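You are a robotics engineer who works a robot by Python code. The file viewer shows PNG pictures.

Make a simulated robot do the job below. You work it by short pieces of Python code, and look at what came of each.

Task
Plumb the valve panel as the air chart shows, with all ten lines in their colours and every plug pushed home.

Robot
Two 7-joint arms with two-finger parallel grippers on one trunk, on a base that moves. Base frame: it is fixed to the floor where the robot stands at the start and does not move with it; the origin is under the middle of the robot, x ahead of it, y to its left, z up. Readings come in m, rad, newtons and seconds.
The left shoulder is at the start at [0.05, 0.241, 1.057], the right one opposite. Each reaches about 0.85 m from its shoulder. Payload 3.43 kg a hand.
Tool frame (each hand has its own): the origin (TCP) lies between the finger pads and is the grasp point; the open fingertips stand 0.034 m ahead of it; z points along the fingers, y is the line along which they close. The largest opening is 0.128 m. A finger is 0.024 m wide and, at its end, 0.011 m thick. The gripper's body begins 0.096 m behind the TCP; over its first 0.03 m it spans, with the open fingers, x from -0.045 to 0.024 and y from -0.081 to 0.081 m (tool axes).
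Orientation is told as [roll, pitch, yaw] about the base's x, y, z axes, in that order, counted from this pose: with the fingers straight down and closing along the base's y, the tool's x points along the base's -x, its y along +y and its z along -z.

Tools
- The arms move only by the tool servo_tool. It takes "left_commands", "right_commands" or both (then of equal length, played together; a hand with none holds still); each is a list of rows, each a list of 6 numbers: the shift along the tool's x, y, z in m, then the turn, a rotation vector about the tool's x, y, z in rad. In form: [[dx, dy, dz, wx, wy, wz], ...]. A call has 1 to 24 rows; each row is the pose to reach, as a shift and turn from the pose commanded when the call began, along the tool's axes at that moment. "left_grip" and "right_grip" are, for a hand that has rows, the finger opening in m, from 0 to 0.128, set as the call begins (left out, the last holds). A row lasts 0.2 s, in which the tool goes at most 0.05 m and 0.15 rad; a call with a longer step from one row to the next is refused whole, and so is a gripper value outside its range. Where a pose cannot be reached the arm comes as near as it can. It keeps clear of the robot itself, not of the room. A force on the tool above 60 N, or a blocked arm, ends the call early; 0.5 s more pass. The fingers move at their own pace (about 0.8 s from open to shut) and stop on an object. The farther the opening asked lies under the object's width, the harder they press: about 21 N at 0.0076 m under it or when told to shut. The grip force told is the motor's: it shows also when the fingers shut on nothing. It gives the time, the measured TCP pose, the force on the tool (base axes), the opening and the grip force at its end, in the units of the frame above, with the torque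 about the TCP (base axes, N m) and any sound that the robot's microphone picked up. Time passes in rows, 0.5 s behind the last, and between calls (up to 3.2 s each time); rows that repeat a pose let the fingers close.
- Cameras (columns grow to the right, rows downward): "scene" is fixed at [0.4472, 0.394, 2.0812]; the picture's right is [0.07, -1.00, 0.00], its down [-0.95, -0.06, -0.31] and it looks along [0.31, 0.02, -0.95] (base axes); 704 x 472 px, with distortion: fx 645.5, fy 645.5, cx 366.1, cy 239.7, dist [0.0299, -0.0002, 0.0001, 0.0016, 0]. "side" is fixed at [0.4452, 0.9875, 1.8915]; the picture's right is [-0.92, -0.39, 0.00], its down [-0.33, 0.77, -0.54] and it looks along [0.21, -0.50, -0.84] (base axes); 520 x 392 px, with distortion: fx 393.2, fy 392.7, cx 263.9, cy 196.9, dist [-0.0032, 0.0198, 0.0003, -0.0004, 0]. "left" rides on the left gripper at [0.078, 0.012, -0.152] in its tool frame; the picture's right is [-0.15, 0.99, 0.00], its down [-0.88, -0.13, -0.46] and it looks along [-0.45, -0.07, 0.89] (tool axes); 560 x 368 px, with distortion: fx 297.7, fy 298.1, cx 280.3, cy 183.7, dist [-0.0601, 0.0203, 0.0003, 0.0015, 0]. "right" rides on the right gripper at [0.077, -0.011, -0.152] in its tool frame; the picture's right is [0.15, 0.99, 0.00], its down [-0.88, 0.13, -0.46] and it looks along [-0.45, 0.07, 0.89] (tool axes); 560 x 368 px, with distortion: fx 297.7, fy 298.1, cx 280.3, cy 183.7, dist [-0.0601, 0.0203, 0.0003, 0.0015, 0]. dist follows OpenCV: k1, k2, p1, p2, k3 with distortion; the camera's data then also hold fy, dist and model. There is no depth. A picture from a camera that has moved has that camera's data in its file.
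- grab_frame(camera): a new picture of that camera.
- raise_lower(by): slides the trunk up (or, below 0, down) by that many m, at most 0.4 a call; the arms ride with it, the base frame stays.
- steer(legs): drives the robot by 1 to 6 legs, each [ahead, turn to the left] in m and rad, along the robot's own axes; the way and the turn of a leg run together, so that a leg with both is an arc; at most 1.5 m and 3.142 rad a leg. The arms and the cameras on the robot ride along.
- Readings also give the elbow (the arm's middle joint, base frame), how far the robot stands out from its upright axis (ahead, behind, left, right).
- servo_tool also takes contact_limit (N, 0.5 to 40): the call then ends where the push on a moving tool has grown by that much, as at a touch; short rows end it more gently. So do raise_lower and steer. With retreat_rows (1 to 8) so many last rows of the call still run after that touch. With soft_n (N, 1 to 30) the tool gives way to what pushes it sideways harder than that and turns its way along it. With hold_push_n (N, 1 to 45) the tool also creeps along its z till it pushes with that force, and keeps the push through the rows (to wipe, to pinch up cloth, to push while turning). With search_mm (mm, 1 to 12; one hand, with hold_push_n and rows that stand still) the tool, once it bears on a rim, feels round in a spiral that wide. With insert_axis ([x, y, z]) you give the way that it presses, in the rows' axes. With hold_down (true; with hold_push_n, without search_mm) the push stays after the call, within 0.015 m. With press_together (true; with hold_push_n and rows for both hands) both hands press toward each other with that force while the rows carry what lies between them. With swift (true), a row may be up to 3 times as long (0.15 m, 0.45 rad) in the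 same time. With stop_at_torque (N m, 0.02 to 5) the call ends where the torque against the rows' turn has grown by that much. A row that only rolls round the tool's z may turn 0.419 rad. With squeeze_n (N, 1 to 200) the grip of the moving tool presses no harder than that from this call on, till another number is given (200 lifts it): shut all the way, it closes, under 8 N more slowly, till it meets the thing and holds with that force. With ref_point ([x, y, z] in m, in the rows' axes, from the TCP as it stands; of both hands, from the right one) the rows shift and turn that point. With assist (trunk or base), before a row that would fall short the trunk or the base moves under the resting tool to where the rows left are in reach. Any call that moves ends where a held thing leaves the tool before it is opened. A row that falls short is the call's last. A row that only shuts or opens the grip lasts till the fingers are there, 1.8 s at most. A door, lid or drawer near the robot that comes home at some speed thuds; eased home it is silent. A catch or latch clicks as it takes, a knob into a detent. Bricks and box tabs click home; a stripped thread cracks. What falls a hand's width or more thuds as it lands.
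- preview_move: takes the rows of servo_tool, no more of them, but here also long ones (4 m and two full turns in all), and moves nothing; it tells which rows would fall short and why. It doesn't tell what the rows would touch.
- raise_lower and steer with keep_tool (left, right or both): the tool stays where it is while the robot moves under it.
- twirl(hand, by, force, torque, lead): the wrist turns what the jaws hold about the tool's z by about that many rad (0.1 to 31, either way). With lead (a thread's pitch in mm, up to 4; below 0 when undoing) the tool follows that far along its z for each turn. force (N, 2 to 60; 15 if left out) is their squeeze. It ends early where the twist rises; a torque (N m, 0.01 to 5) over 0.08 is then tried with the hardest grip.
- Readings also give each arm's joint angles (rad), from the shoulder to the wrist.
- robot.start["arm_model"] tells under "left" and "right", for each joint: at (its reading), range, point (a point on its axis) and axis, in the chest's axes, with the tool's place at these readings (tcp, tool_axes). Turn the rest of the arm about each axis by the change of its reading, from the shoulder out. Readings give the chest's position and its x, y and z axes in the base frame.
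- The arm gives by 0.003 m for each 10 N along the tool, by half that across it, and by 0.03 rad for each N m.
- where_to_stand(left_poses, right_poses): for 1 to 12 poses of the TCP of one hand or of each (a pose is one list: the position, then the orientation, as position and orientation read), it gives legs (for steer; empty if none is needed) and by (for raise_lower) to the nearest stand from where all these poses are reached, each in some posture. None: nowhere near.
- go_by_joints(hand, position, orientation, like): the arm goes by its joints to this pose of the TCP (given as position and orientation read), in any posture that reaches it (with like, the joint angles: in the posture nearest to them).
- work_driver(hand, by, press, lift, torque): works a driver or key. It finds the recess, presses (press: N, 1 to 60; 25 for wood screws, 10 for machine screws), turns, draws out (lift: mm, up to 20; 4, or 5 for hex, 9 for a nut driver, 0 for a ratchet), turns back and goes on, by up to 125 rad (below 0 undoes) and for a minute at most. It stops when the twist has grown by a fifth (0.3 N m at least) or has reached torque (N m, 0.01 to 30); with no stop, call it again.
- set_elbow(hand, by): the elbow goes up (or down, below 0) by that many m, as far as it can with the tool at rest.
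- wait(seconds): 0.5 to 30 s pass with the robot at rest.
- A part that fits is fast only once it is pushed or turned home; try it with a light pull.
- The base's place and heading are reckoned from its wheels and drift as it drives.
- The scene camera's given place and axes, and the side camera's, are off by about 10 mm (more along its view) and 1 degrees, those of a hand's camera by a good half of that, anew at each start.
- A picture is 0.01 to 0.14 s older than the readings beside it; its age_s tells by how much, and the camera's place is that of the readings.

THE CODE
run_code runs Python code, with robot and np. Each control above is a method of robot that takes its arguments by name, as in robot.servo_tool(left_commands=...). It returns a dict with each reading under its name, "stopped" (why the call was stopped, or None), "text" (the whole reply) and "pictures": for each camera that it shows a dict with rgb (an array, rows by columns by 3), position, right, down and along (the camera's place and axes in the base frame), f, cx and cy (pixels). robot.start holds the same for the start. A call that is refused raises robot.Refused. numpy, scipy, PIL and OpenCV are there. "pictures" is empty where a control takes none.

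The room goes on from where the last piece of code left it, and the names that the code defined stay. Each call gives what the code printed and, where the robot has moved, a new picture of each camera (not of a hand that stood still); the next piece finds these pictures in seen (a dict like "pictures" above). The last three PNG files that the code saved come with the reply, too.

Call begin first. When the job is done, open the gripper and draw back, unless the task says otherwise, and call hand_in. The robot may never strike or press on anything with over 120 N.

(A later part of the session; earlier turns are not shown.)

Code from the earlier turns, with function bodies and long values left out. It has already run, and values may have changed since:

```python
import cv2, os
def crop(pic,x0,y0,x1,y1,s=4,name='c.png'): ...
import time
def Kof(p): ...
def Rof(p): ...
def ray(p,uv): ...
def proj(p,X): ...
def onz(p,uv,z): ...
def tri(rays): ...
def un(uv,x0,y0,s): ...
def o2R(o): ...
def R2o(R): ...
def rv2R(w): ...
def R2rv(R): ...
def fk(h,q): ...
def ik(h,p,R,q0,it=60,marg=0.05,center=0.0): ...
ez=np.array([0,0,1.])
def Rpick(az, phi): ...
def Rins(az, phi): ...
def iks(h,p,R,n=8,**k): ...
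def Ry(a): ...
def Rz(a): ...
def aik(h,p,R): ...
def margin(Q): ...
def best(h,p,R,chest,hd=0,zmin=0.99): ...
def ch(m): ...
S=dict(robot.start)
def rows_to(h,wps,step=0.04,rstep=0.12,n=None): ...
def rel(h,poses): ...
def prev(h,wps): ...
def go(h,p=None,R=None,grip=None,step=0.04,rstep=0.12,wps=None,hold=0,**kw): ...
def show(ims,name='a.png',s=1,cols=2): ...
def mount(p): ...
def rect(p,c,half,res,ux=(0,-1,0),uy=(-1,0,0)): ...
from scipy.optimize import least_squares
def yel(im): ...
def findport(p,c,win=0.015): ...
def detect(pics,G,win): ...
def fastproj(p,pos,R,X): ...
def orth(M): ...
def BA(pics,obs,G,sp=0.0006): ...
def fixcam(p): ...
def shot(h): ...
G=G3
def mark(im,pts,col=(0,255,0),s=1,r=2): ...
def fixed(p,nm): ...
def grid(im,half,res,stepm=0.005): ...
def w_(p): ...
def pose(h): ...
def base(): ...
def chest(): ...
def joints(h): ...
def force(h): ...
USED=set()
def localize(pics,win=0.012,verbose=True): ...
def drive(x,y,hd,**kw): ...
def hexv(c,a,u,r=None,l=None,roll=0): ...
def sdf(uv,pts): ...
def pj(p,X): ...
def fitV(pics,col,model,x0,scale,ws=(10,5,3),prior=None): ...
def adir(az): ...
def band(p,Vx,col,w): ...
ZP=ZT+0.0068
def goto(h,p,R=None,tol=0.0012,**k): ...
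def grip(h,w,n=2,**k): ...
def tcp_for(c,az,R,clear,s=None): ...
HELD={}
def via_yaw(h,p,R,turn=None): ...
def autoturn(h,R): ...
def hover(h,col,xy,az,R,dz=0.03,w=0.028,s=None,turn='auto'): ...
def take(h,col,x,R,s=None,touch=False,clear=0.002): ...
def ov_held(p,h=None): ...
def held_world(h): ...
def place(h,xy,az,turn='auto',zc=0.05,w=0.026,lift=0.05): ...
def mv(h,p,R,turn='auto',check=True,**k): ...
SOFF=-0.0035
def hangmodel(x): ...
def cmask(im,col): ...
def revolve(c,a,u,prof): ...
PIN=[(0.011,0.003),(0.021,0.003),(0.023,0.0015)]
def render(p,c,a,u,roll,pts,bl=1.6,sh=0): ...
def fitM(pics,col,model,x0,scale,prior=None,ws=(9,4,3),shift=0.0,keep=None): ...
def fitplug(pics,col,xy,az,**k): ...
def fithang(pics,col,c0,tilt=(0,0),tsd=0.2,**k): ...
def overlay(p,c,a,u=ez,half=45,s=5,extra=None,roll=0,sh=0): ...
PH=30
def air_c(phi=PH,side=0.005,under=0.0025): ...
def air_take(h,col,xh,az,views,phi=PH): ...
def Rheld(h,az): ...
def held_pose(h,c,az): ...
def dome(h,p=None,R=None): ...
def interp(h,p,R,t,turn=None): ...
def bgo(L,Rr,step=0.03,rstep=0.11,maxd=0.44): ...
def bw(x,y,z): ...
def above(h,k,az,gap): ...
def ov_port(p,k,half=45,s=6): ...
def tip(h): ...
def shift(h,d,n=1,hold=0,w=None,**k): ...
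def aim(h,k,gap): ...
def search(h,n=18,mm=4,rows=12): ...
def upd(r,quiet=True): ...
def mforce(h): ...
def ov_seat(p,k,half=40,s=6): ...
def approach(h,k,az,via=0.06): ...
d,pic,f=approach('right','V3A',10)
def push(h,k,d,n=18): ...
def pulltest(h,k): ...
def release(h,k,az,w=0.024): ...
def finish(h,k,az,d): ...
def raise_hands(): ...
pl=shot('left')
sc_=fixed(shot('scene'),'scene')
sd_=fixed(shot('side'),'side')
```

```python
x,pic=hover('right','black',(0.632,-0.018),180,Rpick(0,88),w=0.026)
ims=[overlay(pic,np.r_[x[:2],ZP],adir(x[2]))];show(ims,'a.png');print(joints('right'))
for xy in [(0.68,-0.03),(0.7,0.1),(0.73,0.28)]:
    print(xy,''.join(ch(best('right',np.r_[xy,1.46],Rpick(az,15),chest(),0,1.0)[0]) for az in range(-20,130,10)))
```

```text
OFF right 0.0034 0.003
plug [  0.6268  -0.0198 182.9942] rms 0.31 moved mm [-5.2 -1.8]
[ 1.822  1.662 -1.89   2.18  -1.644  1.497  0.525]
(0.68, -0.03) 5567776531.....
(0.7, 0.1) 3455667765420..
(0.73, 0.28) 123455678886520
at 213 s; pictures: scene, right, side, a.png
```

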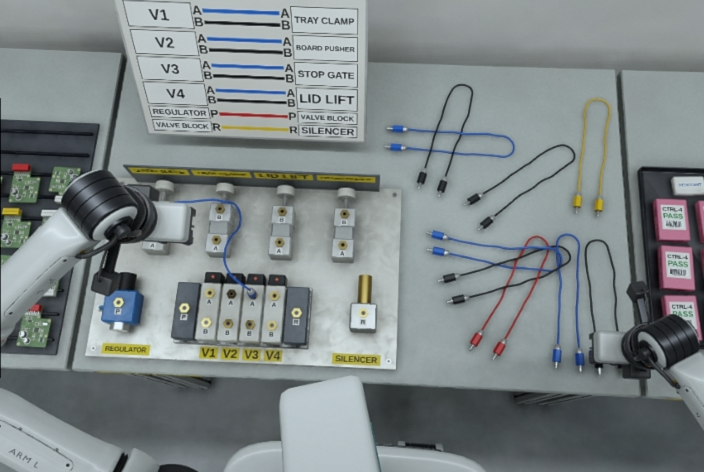

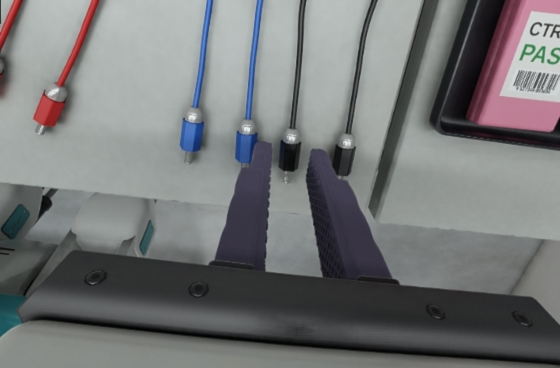

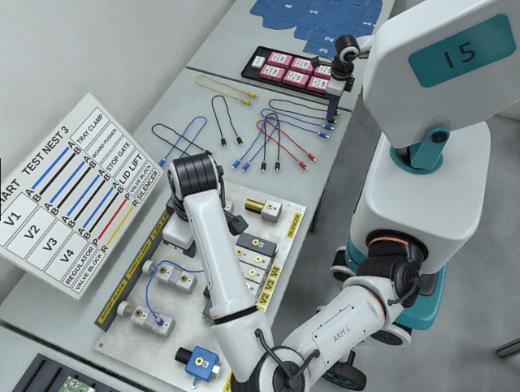

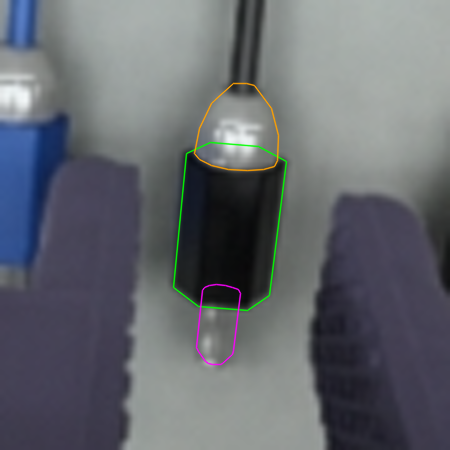

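```python
_cm=cmask;_K=cv2.getStructuringElement(cv2.MORPH_ELLIPSE,(33,33))
def cmask(im,col):
    if col!='black': return _cm(im,col)
    f=im.astype('f4');L=f.mean(2);bg=cv2.morphologyEx(cv2.medianBlur(L,3),cv2.MORPH_CLOSE,_K)+8
    return np.clip((0.78-(L+4)/bg)/0.3,0,1)*(1-np.clip((f[...,2]-f[...,1]-7)/6,0,1))*np.clip((120-L)/25,0,1)
go('right',pose('right')[0]+[0,0,0.02])
x,pic=hover('right','black',x[:2],182,Rpick(182,90),w=0.026,turn=1)
ims=[overlay(pic,np.r_[x[:2],ZP],adir(x[2]))];print(joints('right'))
take('right','black',x,Rpick(x[2],90),clear=0.0015)
go('right',pose('right')[0]+[0,0,0.035],step=0.02);ims.append(ov_held(shot('right')));show(ims,'a.png')
```

```text
Traceback (most recent call last):
  File "code49", line 8, in <module>
    x,pic=hover('right','black',x[:2],182,Rpick(182,90),w=0.026,turn=1)
          ~~~~~^^^^^^^^^^^^^^^^^^^^^^^^^^^^^^^^^^^^^^^^^^^^^^^^^^^^^^^^
  File "code24", line 5, in hover
    else: mv(h,p,R,turn,grip=w,hold=1)
          ~~^^^^^^^^^^^^^^^^^^^^^^^^^^
  File "code30", line 9, in mv
    if 'every row' not in t: raise RuntimeError(t)
                             ^^^^^^^^^^^^^^^^^^^^^
RuntimeError: right hand would fall short: row 10 (row 10: joint 2, 7 at its end (1 is at the shoulder); short by 0.002 m and 0.14 rad; another posture of the arm reaches the last pose; with assist the robot looks for a place from which the rows are in reach)
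at 213 s; pictures: scene, right, side
```

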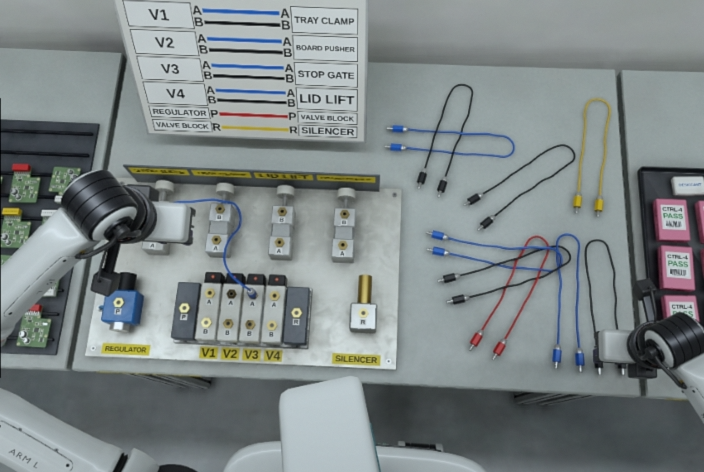

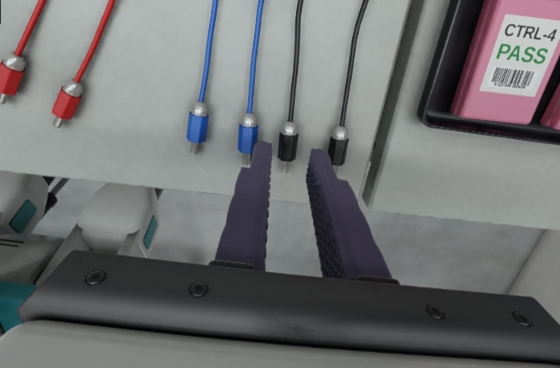

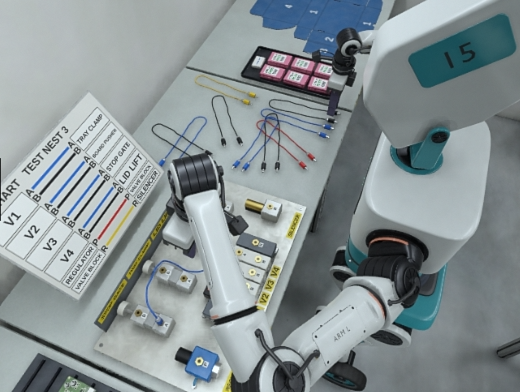

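```python
x,pic=hover('right','black',x[:2],182,Rpick(2,90),w=0.026)
ims=[overlay(pic,np.r_[x[:2],ZP],adir(x[2]))]
take('right','black',x,Rpick(x[2]-180,90),clear=0.0015)
go('right',pose('right')[0]+[0,0,0.035],step=0.02);ims.append(ov_held(shot('right')))
place('right',(0.655,0.10),140,zc=0.035)
pic=shot('right');x,e=fitplug(pic,'black',(0.655,0.10),140);print(x,e,joints('right'));ims.append(overlay(pic,np.r_[x[:2],ZP],adir(x[2])))
show(ims,'a.png',1,3)
```

```text
plug [  0.6293  -0.0183 183.2581] rms 0.15 moved mm [2.5 1.5]
grip 0.0147 20.5 c [-0.0007  0.      0.0282] a [-1.     0.     0.003] F [ 0.8005  0.2986 -0.2   ]
placed F [-1.8017 -0.9969  2.4   ]
[  0.6539   0.1007 141.4085] 0.14257548037444628 [ 1.726  1.297 -1.763  2.246 -1.567  1.506  1.649]
at 225 s; pictures: scene, right, side, a.png
```

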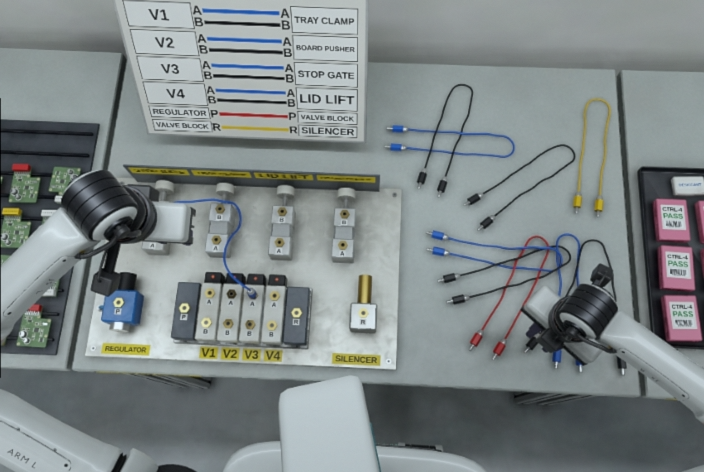

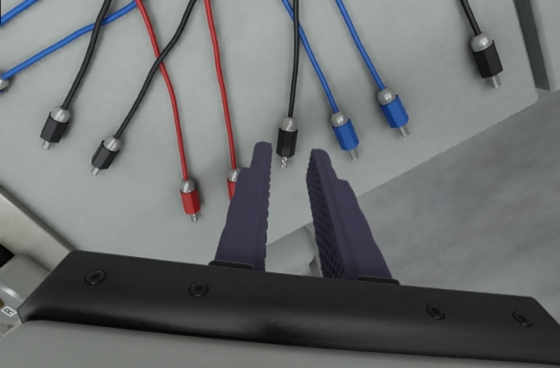

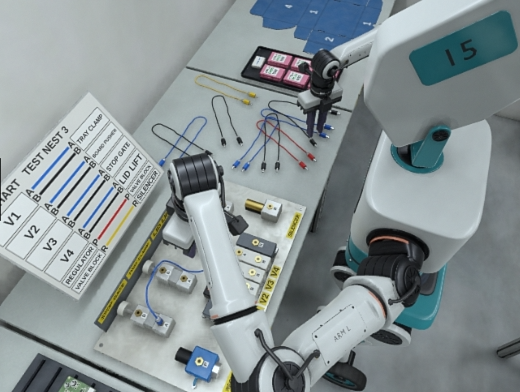

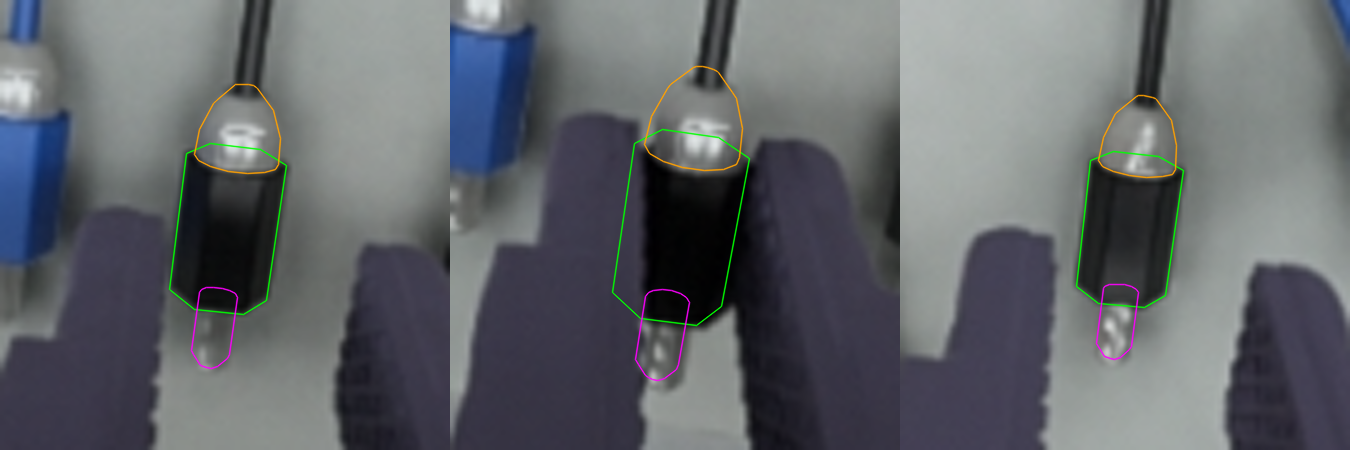

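```python
YB={'left':0.0,'right':0.0012}
def slant_take(h,col,xy,az,phi=32,turn='auto',w=0.028):
    x,pic=hover(h,col,xy,az,Rpick(az,phi),s=SOFF,w=w,turn=turn);ims=[overlay(pic,np.r_[x[:2],ZP],adir(x[2]))]
    if np.linalg.norm(x[:2]-np.array(xy[:2]))>0.012: print('plug not where expected');return ims
    R=Rpick(x[2],phi);p=tcp_for(x,x[2],R,0.0008,SOFF+0.001)-YB[h]*R[:,1]
    goto(h,p+[0,0,0.005],R,step=0.02,tol=0.0009)
    r=go(h,p-[0,0,0.0035],R,step=0.0009,contact_limit=2.5);dz=pose(h)[0][2]-p[2];print('touch dz mm',round(dz*1000,1))
    if dz>0.002: print('touched too early');go(h,p+[0,0,0.03]);return ims+[shot(h)['rgb']]
    shift(h,[0,0,0.0005]);pic=shot(h)
    if r['stopped']: pic['tp'][2]=0.5*(pic['tp'][2]+p[2]-0.0003);fixcam(pic)
    x,e=fitplug(pic,col,x[:2],x[2],ws=(5,3));ims.append(overlay(pic,np.r_[x[:2],ZP],adir(x[2])))
    ct=pic['tR'].T@(np.r_[x[:2],ZP]-pic['tp']);at=pic['tR'].T@adir(x[2]);print('in tool',ct,at,'rms',round(e,2),'s mm',round(1000*(np.array([-.012,0,.034])-ct)@at,1))
    grip(h,0.0,3);ct[1]=YB[h];at[1]=0;HELD[h]=dict(c=ct,a=at/np.linalg.norm(at),col=col);print('grip',S[h+'_gripper_width'],S[h+'_grip_force'])
    go(h,pose(h)[0]+[0,0,0.04],step=0.02);HELD[h]['ref']=shot(h);return ims+[ov_held(HELD[h]['ref'])]
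go('right',pose('right')[0]+[0,0,0.03])
mv('right',pose('right')[0],Rpick(120,80),turn=1)
show(slant_take('right','black',x[:2],x[2]),'a.png',1,3);print(joints('right'))
```

```text
plug [  0.6563   0.1023 140.7283] rms 0.12 moved mm [2.3 1.6]
STOP: stopped in row 12 (right hand): the force on the tool changed by as much as was asked; the commanded pose now 
touch dz mm -1.6
in tool [-0.0045  0.0006  0.0328] [ 0.531  -0.0113  0.8473] rms 0.17 s mm -2.9
grip 0.0146 20.4
[ 1.37   0.972 -1.71   1.187 -0.777  1.899 -2.231]
at 241 s; pictures: scene, right, side, a.png
```

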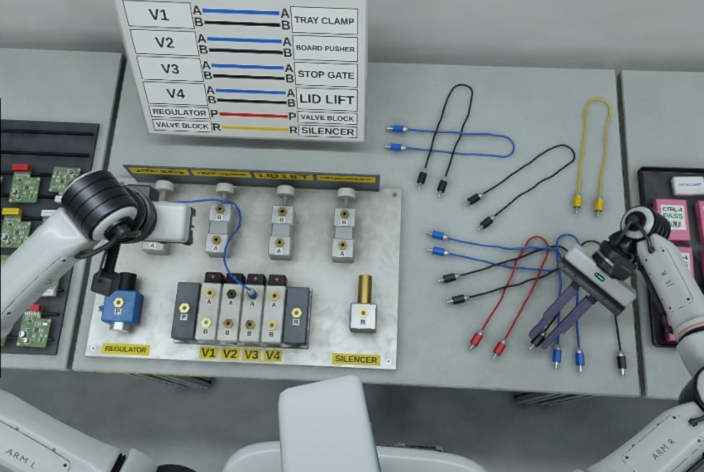

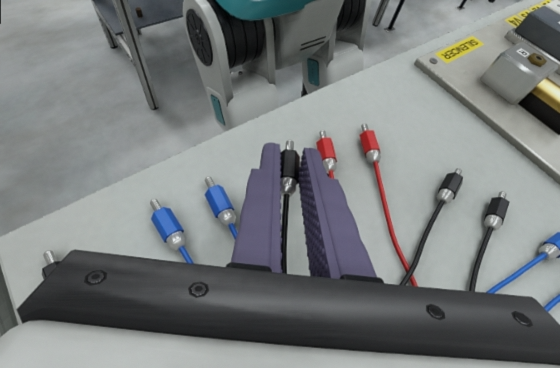

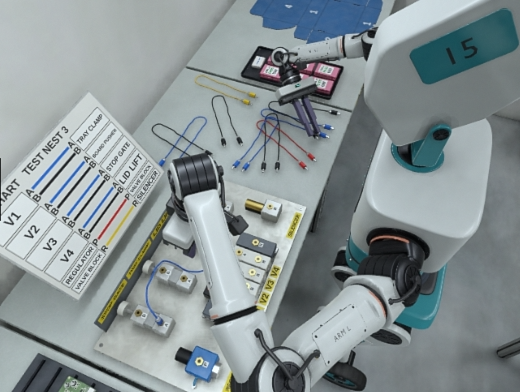

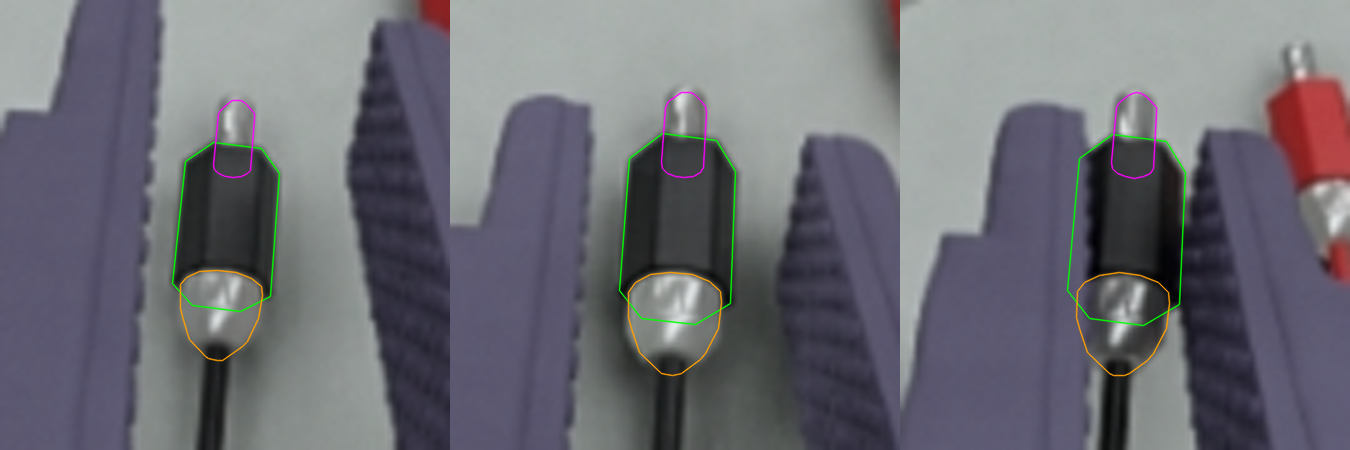

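```python
def hang_search(pics,col,g,rad=0.045,rz=0.03):
    ax=np.arange(-rad,rad+1e-6,0.002);az_=np.arange(-rz,rz+1e-6,0.002);X=np.stack(np.meshgrid(ax,ax,az_,indexing='ij'),-1).reshape(-1,3)+g;sc=[]
    for p in pics:
        m=cmask(p['rgb'],col).astype('f4');uv0=pj(p,g)[0];n=26
        pts=np.stack(np.meshgrid(np.arange(-n,n+1),np.arange(-n,n+1)),-1).reshape(-1,2)+uv0
        t=render(p,np.array(g),-ez,np.array([1.,0,0]),0,pts,3).reshape(2*n+1,-1);sd=sdf(pj(p,hexv(np.array(g),-ez,np.array([1.,0,0]))),pts).reshape(2*n+1,-1)
        out=(1-t)*(sd<6);K=(t/t.sum()-out/out.sum()).astype('f4');resp=cv2.filter2D(m,-1,K,borderType=cv2.BORDER_CONSTANT)
        uv=np.round(pj(p,X)).astype(int);ok=(uv[:,0]>=0)&(uv[:,0]<560)&(uv[:,1]>=0)&(uv[:,1]<368);s=np.zeros(len(X));s[ok]=resp[uv[ok,1],uv[ok,0]];sc.append(s)
    sc=np.array(sc);tot=sc.mean(0)+sc.min(0);i=np.argmax(tot);return X[i],sc[:,i]
def dangle_guess(o):
    c,a=held_world(o);d=dome(o);ah=a*[1,1,0];return d-0.022*ah-[0,0,0.47]
def dangle_look(h,col,g,az):
    ct,at=air_c();R=Rins(az,PH);sg=1 if h=='left' else -1;side=adir(az+90)*sg
    mv(h,g-R@ct-0.075*adir(az)+[0,0,0.03],R,grip=0.09,hold=1);v=[shot(h)]
    R2=Rins(az+sg*25,PH);go(h,g-R2@ct-0.07*adir(az+sg*25)+[0,0,0.005],R2,hold=1);v.append(shot(h))
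    c0,s=hang_search(v,col,g);xh,e,sh=fithang(v,col,c0,tsd=0.05);print('search',c0,s,'fit',xh,round(e,2),'vs guess mm',np.round((xh[:3]-g)*1000))
    cc,aa,uu,rr=hangmodel(xh);return xh,v,[overlay(p,cc,aa,uu,roll=rr,sh=sh[2*i:2*i+2]) for i,p in enumerate(v)]
mv('right',[0.68,0.03,1.12],Rpick(100,30),step=0.025)
mv('right',[0.68,-0.01,1.42],Rpick(45,15),step=0.025)
go('right',[0.68,0.0,1.47],step=0.015)
mv('right',[0.76,0.33,1.47],Rpick(70,15),step=0.018);print(joints('right'))
g=dangle_guess('right');print(g)
xh,v,ims=dangle_look('left','black',g,-25);show(ims,'a.png');show(v,'b.png');print(joints('left'))
```

```text
[ 1.983  0.752 -0.951  1.517 -1.002  1.15  -0.112]
[0.7581 0.3189 0.9804]
OFF left 0.003 0.002
OFF left 0.003 0.004
search [0.7131 0.2759 1.0084] [0.2355 0.3866] fit [ 0.7448  0.2589  0.985  -0.1327 -0.046   0.1056] 0.51 vs guess mm [-13. -60.   5.]
[ 2.061 -0.112 -1.806  1.929 -1.688  1.363 -1.084]
at 257 s; pictures: scene, right, left, side, a.png, b.png
```

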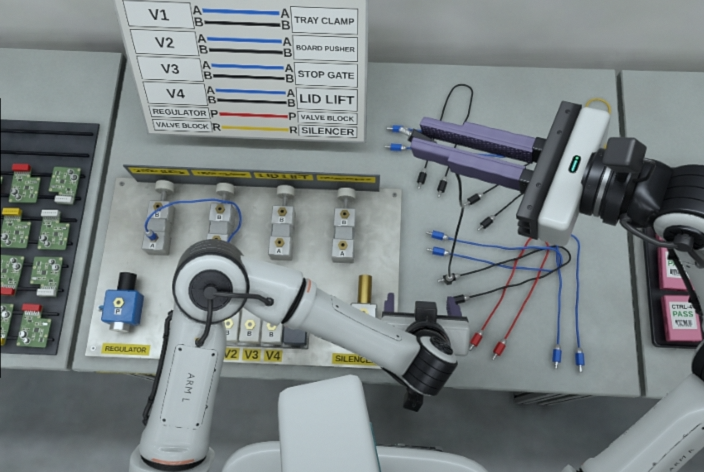

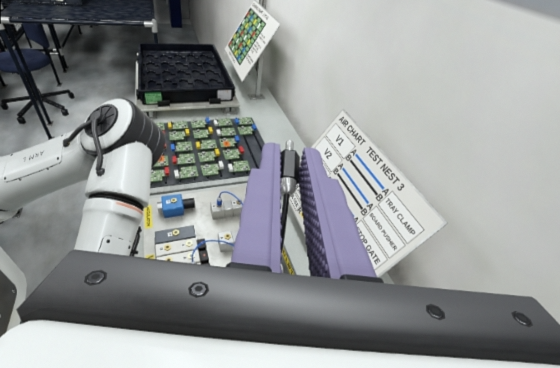

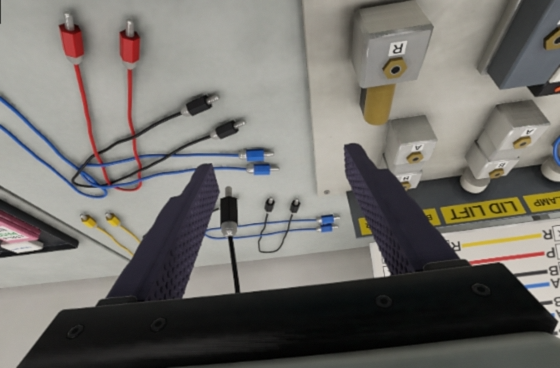

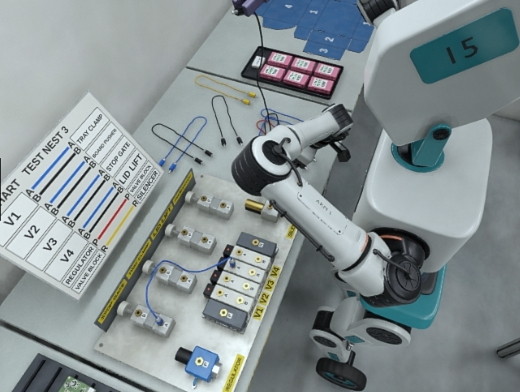

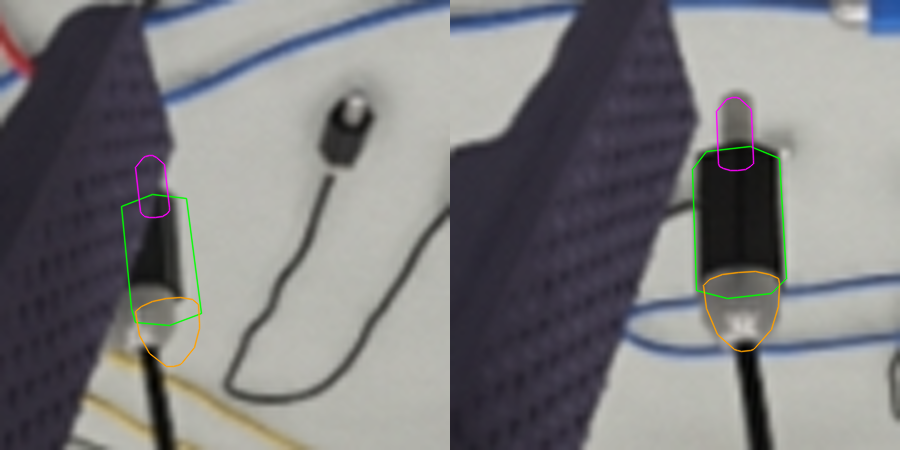

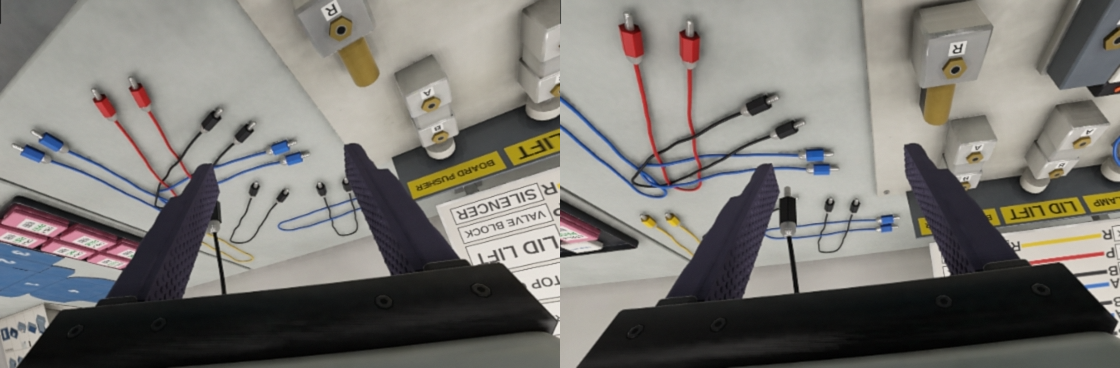

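```python
xh,v,ims=dangle_look('left','black',np.array([0.737,0.268,0.985]),-25)
show(ims,'a.png')
```

```text
search [0.74  0.299 0.993] [0.7717 0.7823] fit [ 0.7418  0.2981  0.9919 -0.0397  0.0522  0.8052] 0.23 vs guess mm [ 5. 30.  7.]
at 263 s; pictures: scene, left, side, a.png
```

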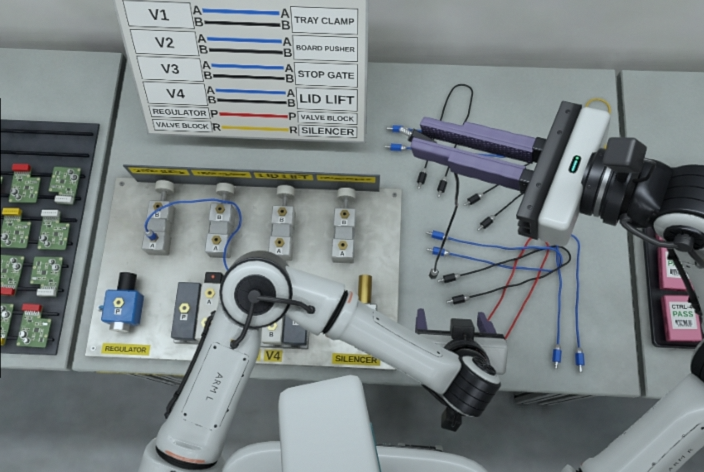

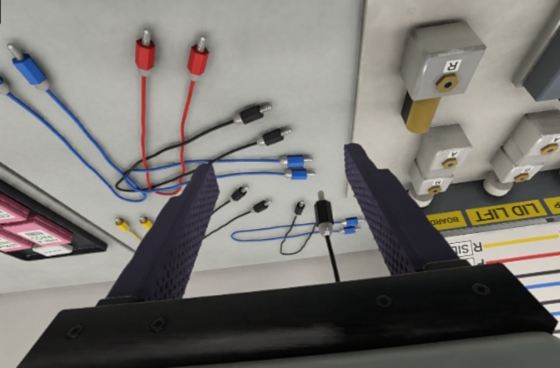

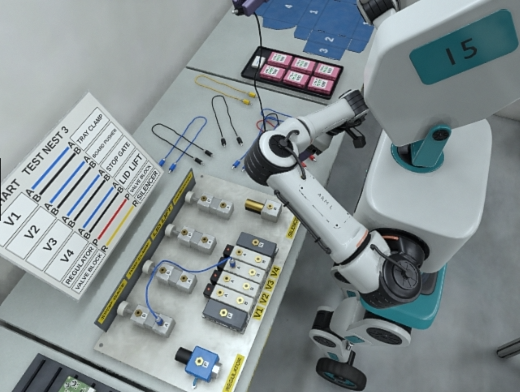

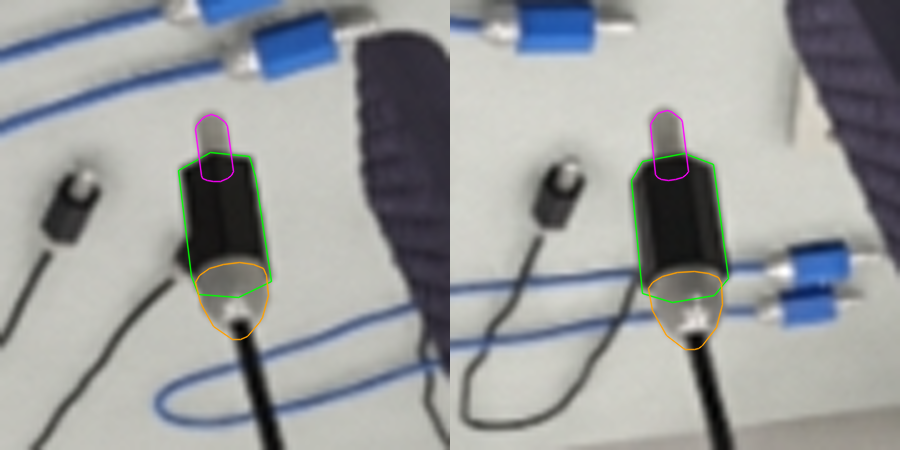

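```python
def track(h,col,xh,sd=0.004):
    v=shot(h);x,e,_=fitM([v],col,hangmodel,xh,[.001,.001,.001,.03,.03,.1],prior=np.array([sd,sd,0.001,.03,.03,1]));return x,e,v
x=xh
for i in range(6):
    x,e,v_=track('left','black',x);print(S['time_s'],x,round(e,2));upd(robot.wait(seconds=0.6 if i<3 else 2))
```

```text
263.0 [ 0.7425  0.2984  0.9922 -0.0677  0.0515  0.7562] 0.25
263.6 [ 0.7421  0.2988  0.9926 -0.0966  0.0548  0.7752] 0.27
264.2 [ 0.7415  0.2987  0.9928 -0.1136  0.0523  0.7678] 0.26
264.8 [ 0.7411  0.2987  0.993  -0.129   0.0505  0.7629] 0.27
266.8 [ 0.7405  0.2986  0.9934 -0.1701  0.0537  0.8134] 0.28
268.8 [ 0.7397  0.2986  0.9934 -0.1696  0.0505  0.7355] 0.25
at 271 s; pictures: scene, side
```

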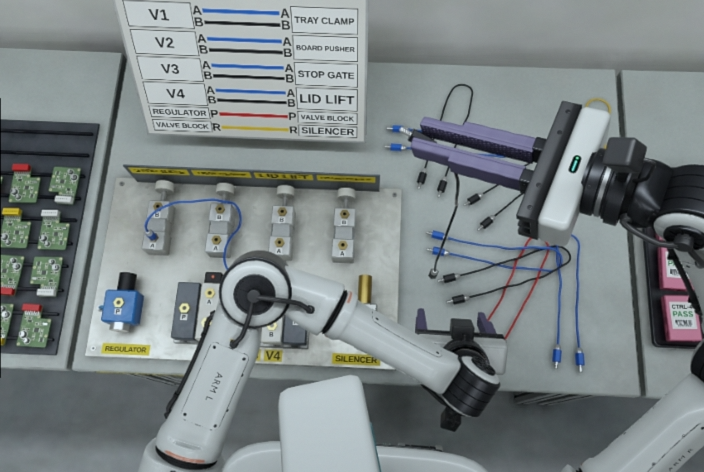

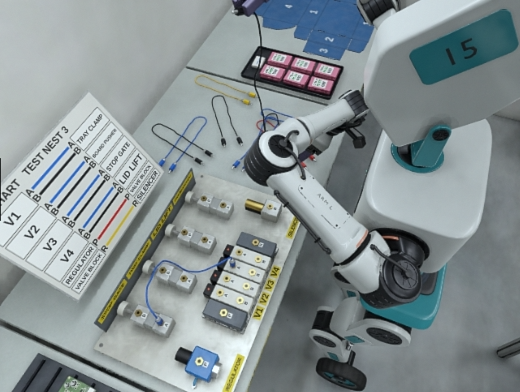

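```python
def air_take(h,col,xh,az,views,phi=PH):
    ct,at=air_c(phi);ct=ct+[0,YB[h],0];c,a,_,_=hangmodel(xh);R=rv2R(np.cross(-ez,a))@Rins(az,phi)
    go(h,c-R@ct-0.035*adir(az),R,grip=0.045,step=0.02,hold=1);x,e,v1=track(h,col,xh,0.01)
    mvd=np.linalg.norm(np.cross(x[:3]-c,(c-v1['position'])/np.linalg.norm(c-v1['position'])))
    if mvd>0.004: print('plug has moved',mvd);return [overlay(v1,*hangmodel(x)[:3],roll=x[5])]
    goto(h,c-R@ct,R,step=0.01,hold=1);v2=shot(h);vs=list(views)+[v1,v2]
    x,e,sh=fitM(vs,col,hangmodel,xh,[.001,.001,.001,.03,.03,.1],prior=np.array([1,1,1,.05,.05,3]),shift=0.8,ws=(5,3))
    c,a,u,ro=hangmodel(x);dep=(c-v2['position'])@v2['along'];c=c+(sh[-2]*v2['right']+sh[-1]*v2['down'])*dep/v2['f']
    d=v2['tR'].T@(c-v2['tp'])-ct;print('in tool err mm',np.round(d*1000,1),'tilt',x[3:5],'rms',round(e,2),'shifts',np.round(sh,1))
    im=overlay(v2,c,a,u,roll=ro)
    if np.linalg.norm(d)>0.006: print('too far off');return [im]
    if np.linalg.norm(d)>0.0015: upd(robot.servo_tool(**{h+'_commands':[list(map(float,np.r_[d,0,0,0]))]*2}));d=d*0
    grip(h,0.0,3);c=ct+d;c[1]=YB[h];a=v2['tR'].T@a;a[1]=0
    HELD[h]=dict(c=c,a=a/np.linalg.norm(a),col=col);print('grip',S[h+'_gripper_width'],S[h+'_grip_force'])
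    HELD[h]['ref']=shot(h);return [im,ov_held(HELD[h]['ref'])]
show(air_take('left','black',xh,-15,v),'a.png');print(joints('left'),HELD['left']['c'],HELD['left']['a'])
```

```text
OFF left 0.0031 0.008
in tool err mm [-0.9  1.7 -3. ] tilt [-0.2764  0.1332] rms 0.28 shifts [-2.3 -0.5 -2.7  0.5  1.7 -0.8  0.3  0.6]
grip 0.0129 21.2
[ 1.909 -0.021 -1.723  1.777 -1.756  1.367 -1.58 ] [0.0034 0.     0.0291] [0.692  0.     0.7219]
at 276 s; pictures: scene, left, side, a.png
```

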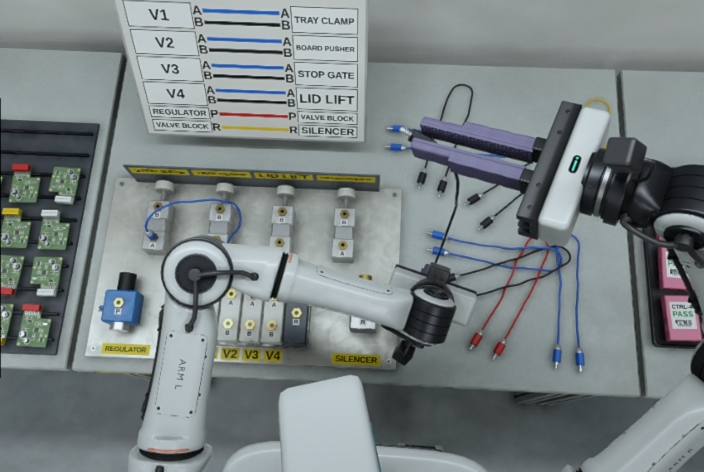

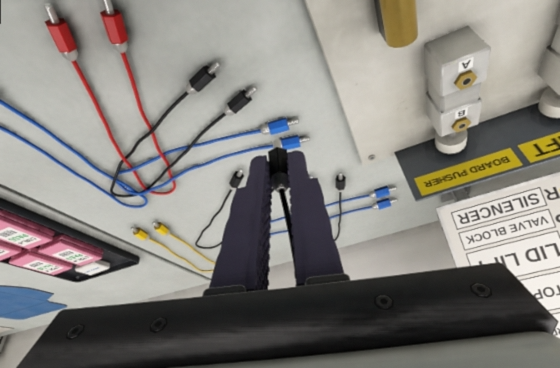

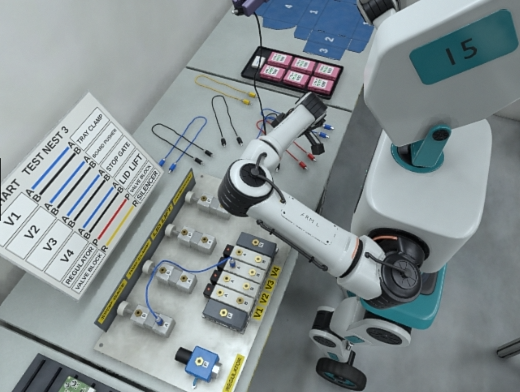

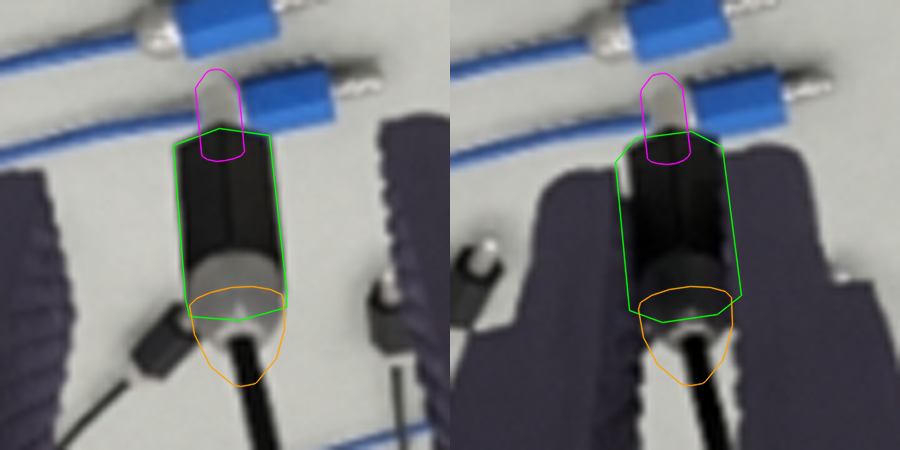

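```python
STUB=[(-0.0205,0.0016),(-0.026,0.0016)]
DOME=[(-0.011,0.0063),(-0.015,0.0059),(-0.019,0.0042),(-0.0215,0.0017)]
def layers(p,c,a,u,ro,pts,bl,sh):
    cov=lambda Vx:np.clip(0.5-sdf(pj(p,Vx)+sh,pts)/bl,0,1)
    L=[(3,cov(revolve(c,a,u,PIN))),(1,cov(hexv(c,a,u,roll=ro))),(2,cov(revolve(c,a,u,DOME))),(4,cov(revolve(c,a,u,STUB)))]
    if (p['position']-c)@a>0: L=L[::-1]
    A=np.zeros((len(pts),5));A[:,0]=1
    for j,m in L: A*=(1-m)[:,None];A[:,j]+=m
    return A
def finger_free(p,pts):
    if 'hand' not in p or 'w' not in p: return np.ones(len(pts),bool)
    ok=np.ones(len(pts),bool)
    for sg in (-1,1):
        Vx=np.array([[x,YB[p['hand']]+sg*y,z] for x in(-.012,.012) for y in(p['w']/2,p['w']/2+0.012) for z in(-0.04,0.034)])@p['tR'].T+p['tp']
        ok&=sdf(pj(p,Vx),pts)>1.0
    return ok
def fitC(pics,model,x0,scale,prior=None,ws=(6,3),shift=0.0):
    n=len(x0);ns=2*len(pics) if shift else 0;x=np.r_[np.array(x0,float),np.zeros(ns)];scale=np.r_[np.array(scale,float),np.ones(ns)]
    pr=np.r_[np.ones(n)*1e9 if prior is None else prior,np.ones(ns)*shift*2];xp=x.copy()
    for w in ws:
        B=[];c,a,u,ro=model(x[:n]);bl=1.7 if w<=4 else w*0.7
        for i,p in enumerate(pics):
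            sh=x[n+2*i:n+2*i+2] if ns else 0
            uv=pj(p,np.vstack([hexv(c,a,u,roll=ro),revolve(c,a,u,PIN),revolve(c,a,u,DOME)]))+sh;H,W=p['rgb'].shape[:2];lo=np.maximum(uv.min(0)-w-1,0).astype(int);hi=np.minimum(uv.max(0)+w+2,[W,H]).astype(int)
            pts=np.stack(np.meshgrid(np.arange(lo[0],hi[0]),np.arange(lo[1],hi[1])),-1).reshape(-1,2)
            sd=np.minimum(np.minimum(sdf(pj(p,hexv(c,a,u,roll=ro))+sh,pts),sdf(pj(p,revolve(c,a,u,PIN))+sh,pts)),sdf(pj(p,revolve(c,a,u,DOME))+sh,pts)+w*0.3)
            pts=pts[(sd<w)&finger_free(p,pts)];im=p['rgb'].astype('f4')
            if w>4: im=cv2.GaussianBlur(im,(0,0),w*0.2)
            I=im[pts[:,1],pts[:,0]];I=np.sqrt(I+5)/3.0
            A=layers(p,c,a,u,ro,pts.astype(float),bl,sh);wt=np.ones(len(pts))
            for _ in range(4):
                C=np.linalg.solve((A*wt[:,None]).T@A+1e-3*np.eye(5),(A*wt[:,None]).T@I);wt=1/np.sqrt(1+(np.linalg.norm(A@C-I,axis=1)/0.3)**2)
            B.append((pts.astype(float),I,C))
        def f(y):
            xx=y*scale;c,a,u,ro=model(xx[:n]);r=[]
            for i,(p,b) in enumerate(zip(pics,B)):
                e=(np.sqrt(np.maximum(layers(p,c,a,u,ro,b[0],bl,xx[n+2*i:n+2*i+2] if ns else 0)@(b[2]**2),1e-3))-b[1])/1.7
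                r.append((e/(1+(np.linalg.norm(e,axis=1,keepdims=True)/0.35)**2)**0.3).ravel())
            return np.concatenate(r+[(xx-xp)/pr])
        s=least_squares(f,x/scale,jac=lambda y:(lambda f0:np.stack([(f(y+0.08*e)-f0)/0.08 for e in np.eye(len(y))],1))(f(y)),max_nfev=10,xtol=1e-6,ftol=1e-3);x=s.x*scale
    return x[:n],np.sqrt((s.fun**2).mean()),x[n:]
_shot=shot
def shot(h):
    p=_shot(h)
    if h in('left','right'):p['w']=S[h+'_gripper_width']
    return p
def fit_held(h,pic=None,sd=(.002,.0008,.002,.15),update=True,ws=(6,4,3,3)):
    pic=pic or shot(h);H=HELD[h];ro=0 if pic['w']>0.0138 else np.pi/6
    def M(x):
        at=np.array([np.sin(x[3]),0,np.cos(x[3])]);a=pic['tR']@at;return pic['tp']+pic['tR']@x[:3],a,np.cross(a,pic['tR'][:,1]),ro
    x0=np.r_[H['c'],np.arctan2(H['a'][0],H['a'][2])];x,e,_=fitC([pic],M,x0,[.001,.001,.001,.03],prior=np.array(sd),ws=ws)
    print('held',h,'c mm',np.round(x[:3]*1000,1),'phi',round(np.degrees(x[3]),1),'change',np.round((x-x0)[:3]*1000,1),round(np.degrees(x[3]-x0[3]),1),'rms',round(e,3))
    if update: H['c']=x[:3];H['a']=np.array([np.sin(x[3]),0,np.cos(x[3])])
    return overlay(pic,*M(x)[:3],roll=ro)
t0=time.time()
x2,e,sh=fitC(v,hangmodel,xh,[.001,.001,.001,.03,.03,.1],prior=np.array([1,1,1,.2,.2,3]),shift=0.8,ws=(6,4,3));print(xh,x2,e,sh,time.time()-t0)
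ims=[overlay(p,*hangmodel(x2)[:3],roll=x2[5],sh=sh[2*i:2*i+2]) for i,p in enumerate(v)]
HELD['left']['a']=air_c()[1]
ims+=[fit_held('left'),fit_held('right',update=False)];show(ims,'a.png',1,4)
```

```text
[ 0.7418  0.2981  0.9919 -0.0397  0.0522  0.8052] [ 0.741   0.2993  0.9909 -0.0007  0.0249  0.8589] 0.13288842286398428 [-0.8624  0.9899 -0.6079  2.2841] 3.088089942932129
held left c mm [ 3.9  1.1 30. ] phi 26.3 change [0.5 1.1 0.8] -3.7 rms 0.169
held right c mm [-4.5  1.2 32.4] phi 32.6 change [ 0.   0.  -0.4] 0.5 rms 0.19
at 276 s; pictures: a.png
```

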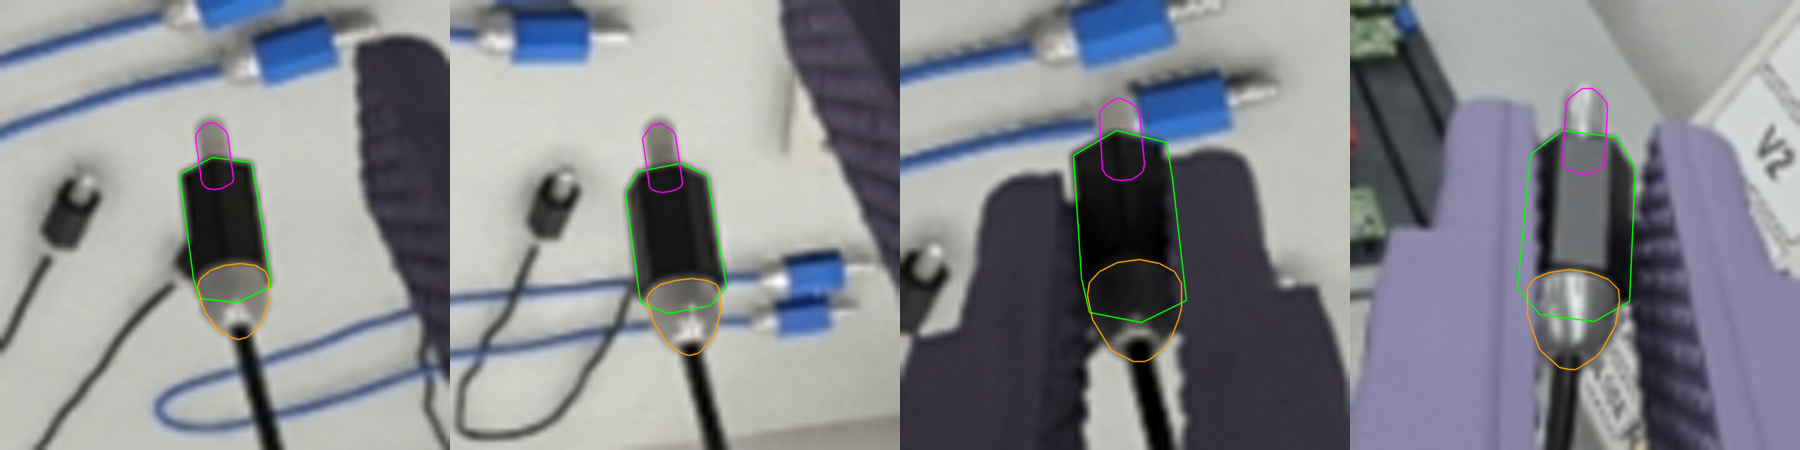

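```python
HELD['left']['c'][1]=0.0005;a_=np.radians(27);HELD['left']['a']=np.array([np.sin(a_),0,np.cos(a_)])
def carry_from_rhigh(hd_to=27):
    hd=base()[2]
    bgo(held_pose('left',[0.74,0.46,1.10],hd),(np.array([0.76,0.26,1.33]),Rpick(85,50)))
    bgo(held_pose('left',bw(0.47,0.14,1.17),hd+5),held_pose('right',bw(0.45,-0.16,1.17),hd+10))
    print(joints('left'),joints('right'));drive(*base()[:2],hd_to);localize([shot('left'),shot('right')],0.014)
carry_from_rhigh()
bgo(above('left','C2B',15,0.09),held_pose('right',[0.76,0.47,1.13],20))
go('left',*above('left','C2B',15,0.035),step=0.02)
```

```text
[ 2.175  0.639 -1.546  1.895 -1.447  1.679 -1.801] [ 2.342  0.855 -1.689  2.129 -1.395  1.443 -2.028]
base [ 0.3119  0.3987 26.5453]
localize ['C3A', 'P', 'V1A', 'V2A', 'C4B', 'V4A', 'V2B', 'V3B'] corr [-0.0006 -0.0007  0.0108] res mm 0.78 base [ 0.3113  0.3979 27.1622]
OFF left 0.0044 0.003
at 290 s; pictures: scene, right, left, side
```

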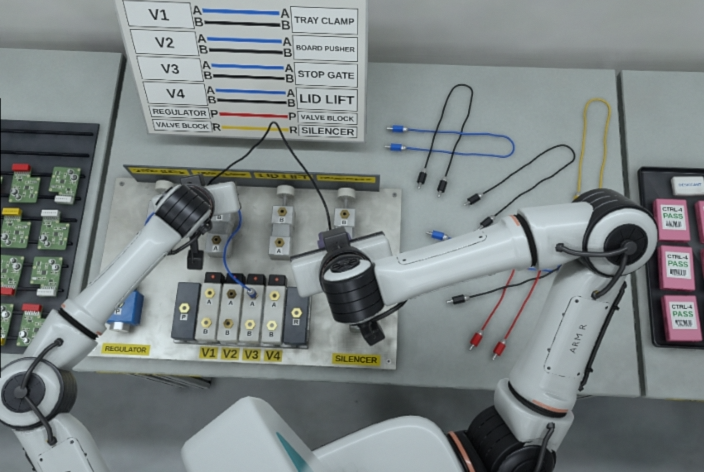

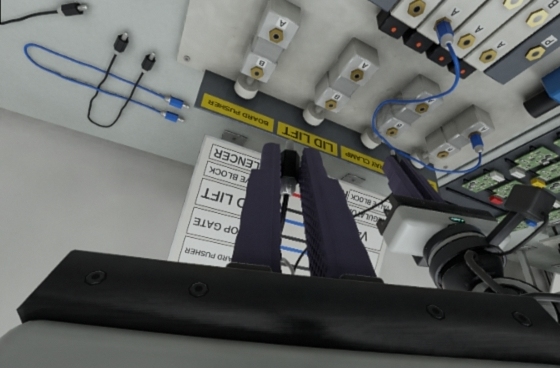

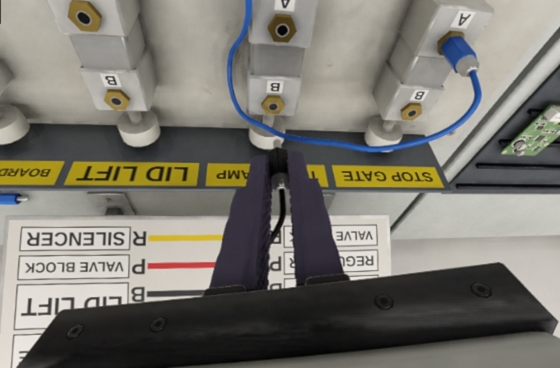

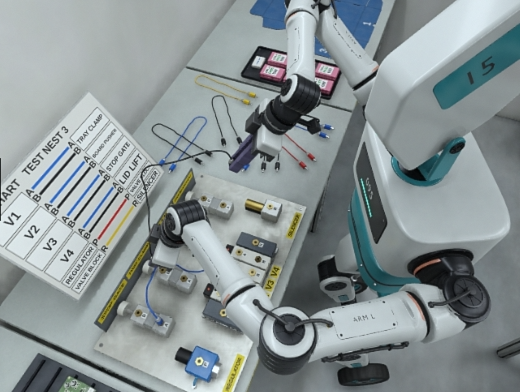

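```python
def carve(pics,col,c,rad=0.05,z0=0.0,z1=0.12,need=None,res=0.002):
    ax=np.arange(-rad,rad+1e-6,res);X=np.stack(np.meshgrid(ax,ax,np.arange(z0,z1,res),indexing='ij'),-1).reshape(-1,3)+c;s=np.zeros(len(X))
    for p in pics:
        m=cv2.dilate(cmask(p['rgb'],col).astype('f4'),np.ones((3,3)));uv=np.round(pj(p,X)).astype(int);H,W=m.shape
        ok=(uv[:,0]>=0)&(uv[:,0]<W)&(uv[:,1]>=0)&(uv[:,1]<H)&((X-p['position'])@p['along']>0.02);s[ok]+=m[uv[ok,1],uv[ok,0]]>0.45
    return X[s>=(need or len(pics))]-c
pl=shot('left');pr=shot('right');sc_=fixed(shot('scene'),'scene')
Y=carve([pl,pr,SCa:=fixed(seen['scene'],'scene')],'blue',G['C2B'],need=3)
Y2=carve([pl,pr],'blue',G['C2B'])
for Z in (Y,Y2):
    print(len(Z))
    for y in np.arange(-0.05,0.05,0.01):
        s=Z[np.abs(Z[:,1]-y)<0.002]
        if len(s): print(np.round(s.mean(0)*1000),np.round(s.std(0)*1000))
crop(pl,200,60,360,200,6,'a.png')
```

```text
0
4393
[  6. -28.   1.] [1. 1. 2.]
[  8. -19.  10.] [5. 1. 7.]
[ 8. -9. 15.] [ 9.  1. 12.]
[-1.  1. 33.] [16.  1. 19.]
[-4. 10. 39.] [19.  0. 22.]
[ 0. 19. 36.] [19.  1. 21.]
[-2. 29. 41.] [22.  1. 23.]
[-5. 39. 43.] [24.  1. 26.]
at 290 s; pictures: a.png
```

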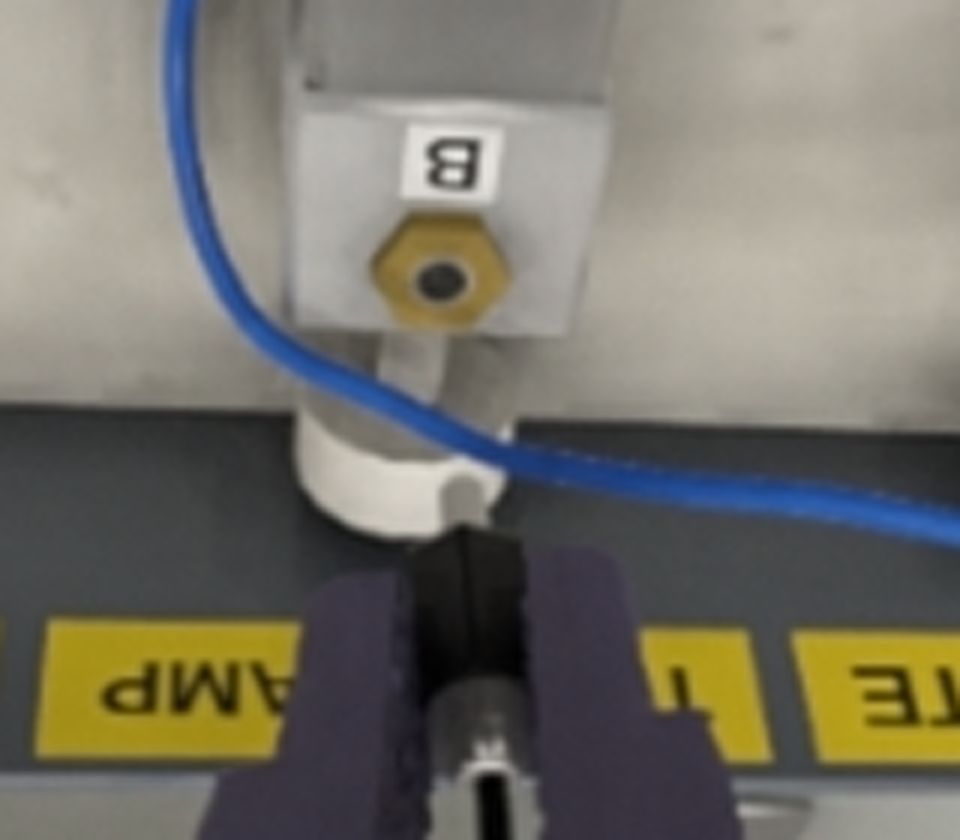

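```python
p,R=above('left','C2B',15,0.012)
go('left',p-0.015*adir(10)+[0,0,0.02],R);go('left',p-0.015*adir(10)-[0,0,0.007],R,step=0.01);a=shot('left')
go('left',p+0.005*adir(10)-[0,0,0.007],R,step=0.008);b=shot('left');print(force('left'))
go('left',p-[0,0,0.004],R,step=0.008,hold=1)
d,pic,f=aim('left','C2B',0.003)
show([ov_port(a,'C2B',s=5),ov_port(b,'C2B',s=5),ov_port(pic,'C2B',s=5)],'a.png',1,3)
```

```text
[ 0.4973  0.3045 -1.2   ]
aim C2B score 0.89 port dev [-0.5  0.7] move mm [-1.3  0.9 -4.9]
at 294 s; pictures: scene, left, side, a.png
```

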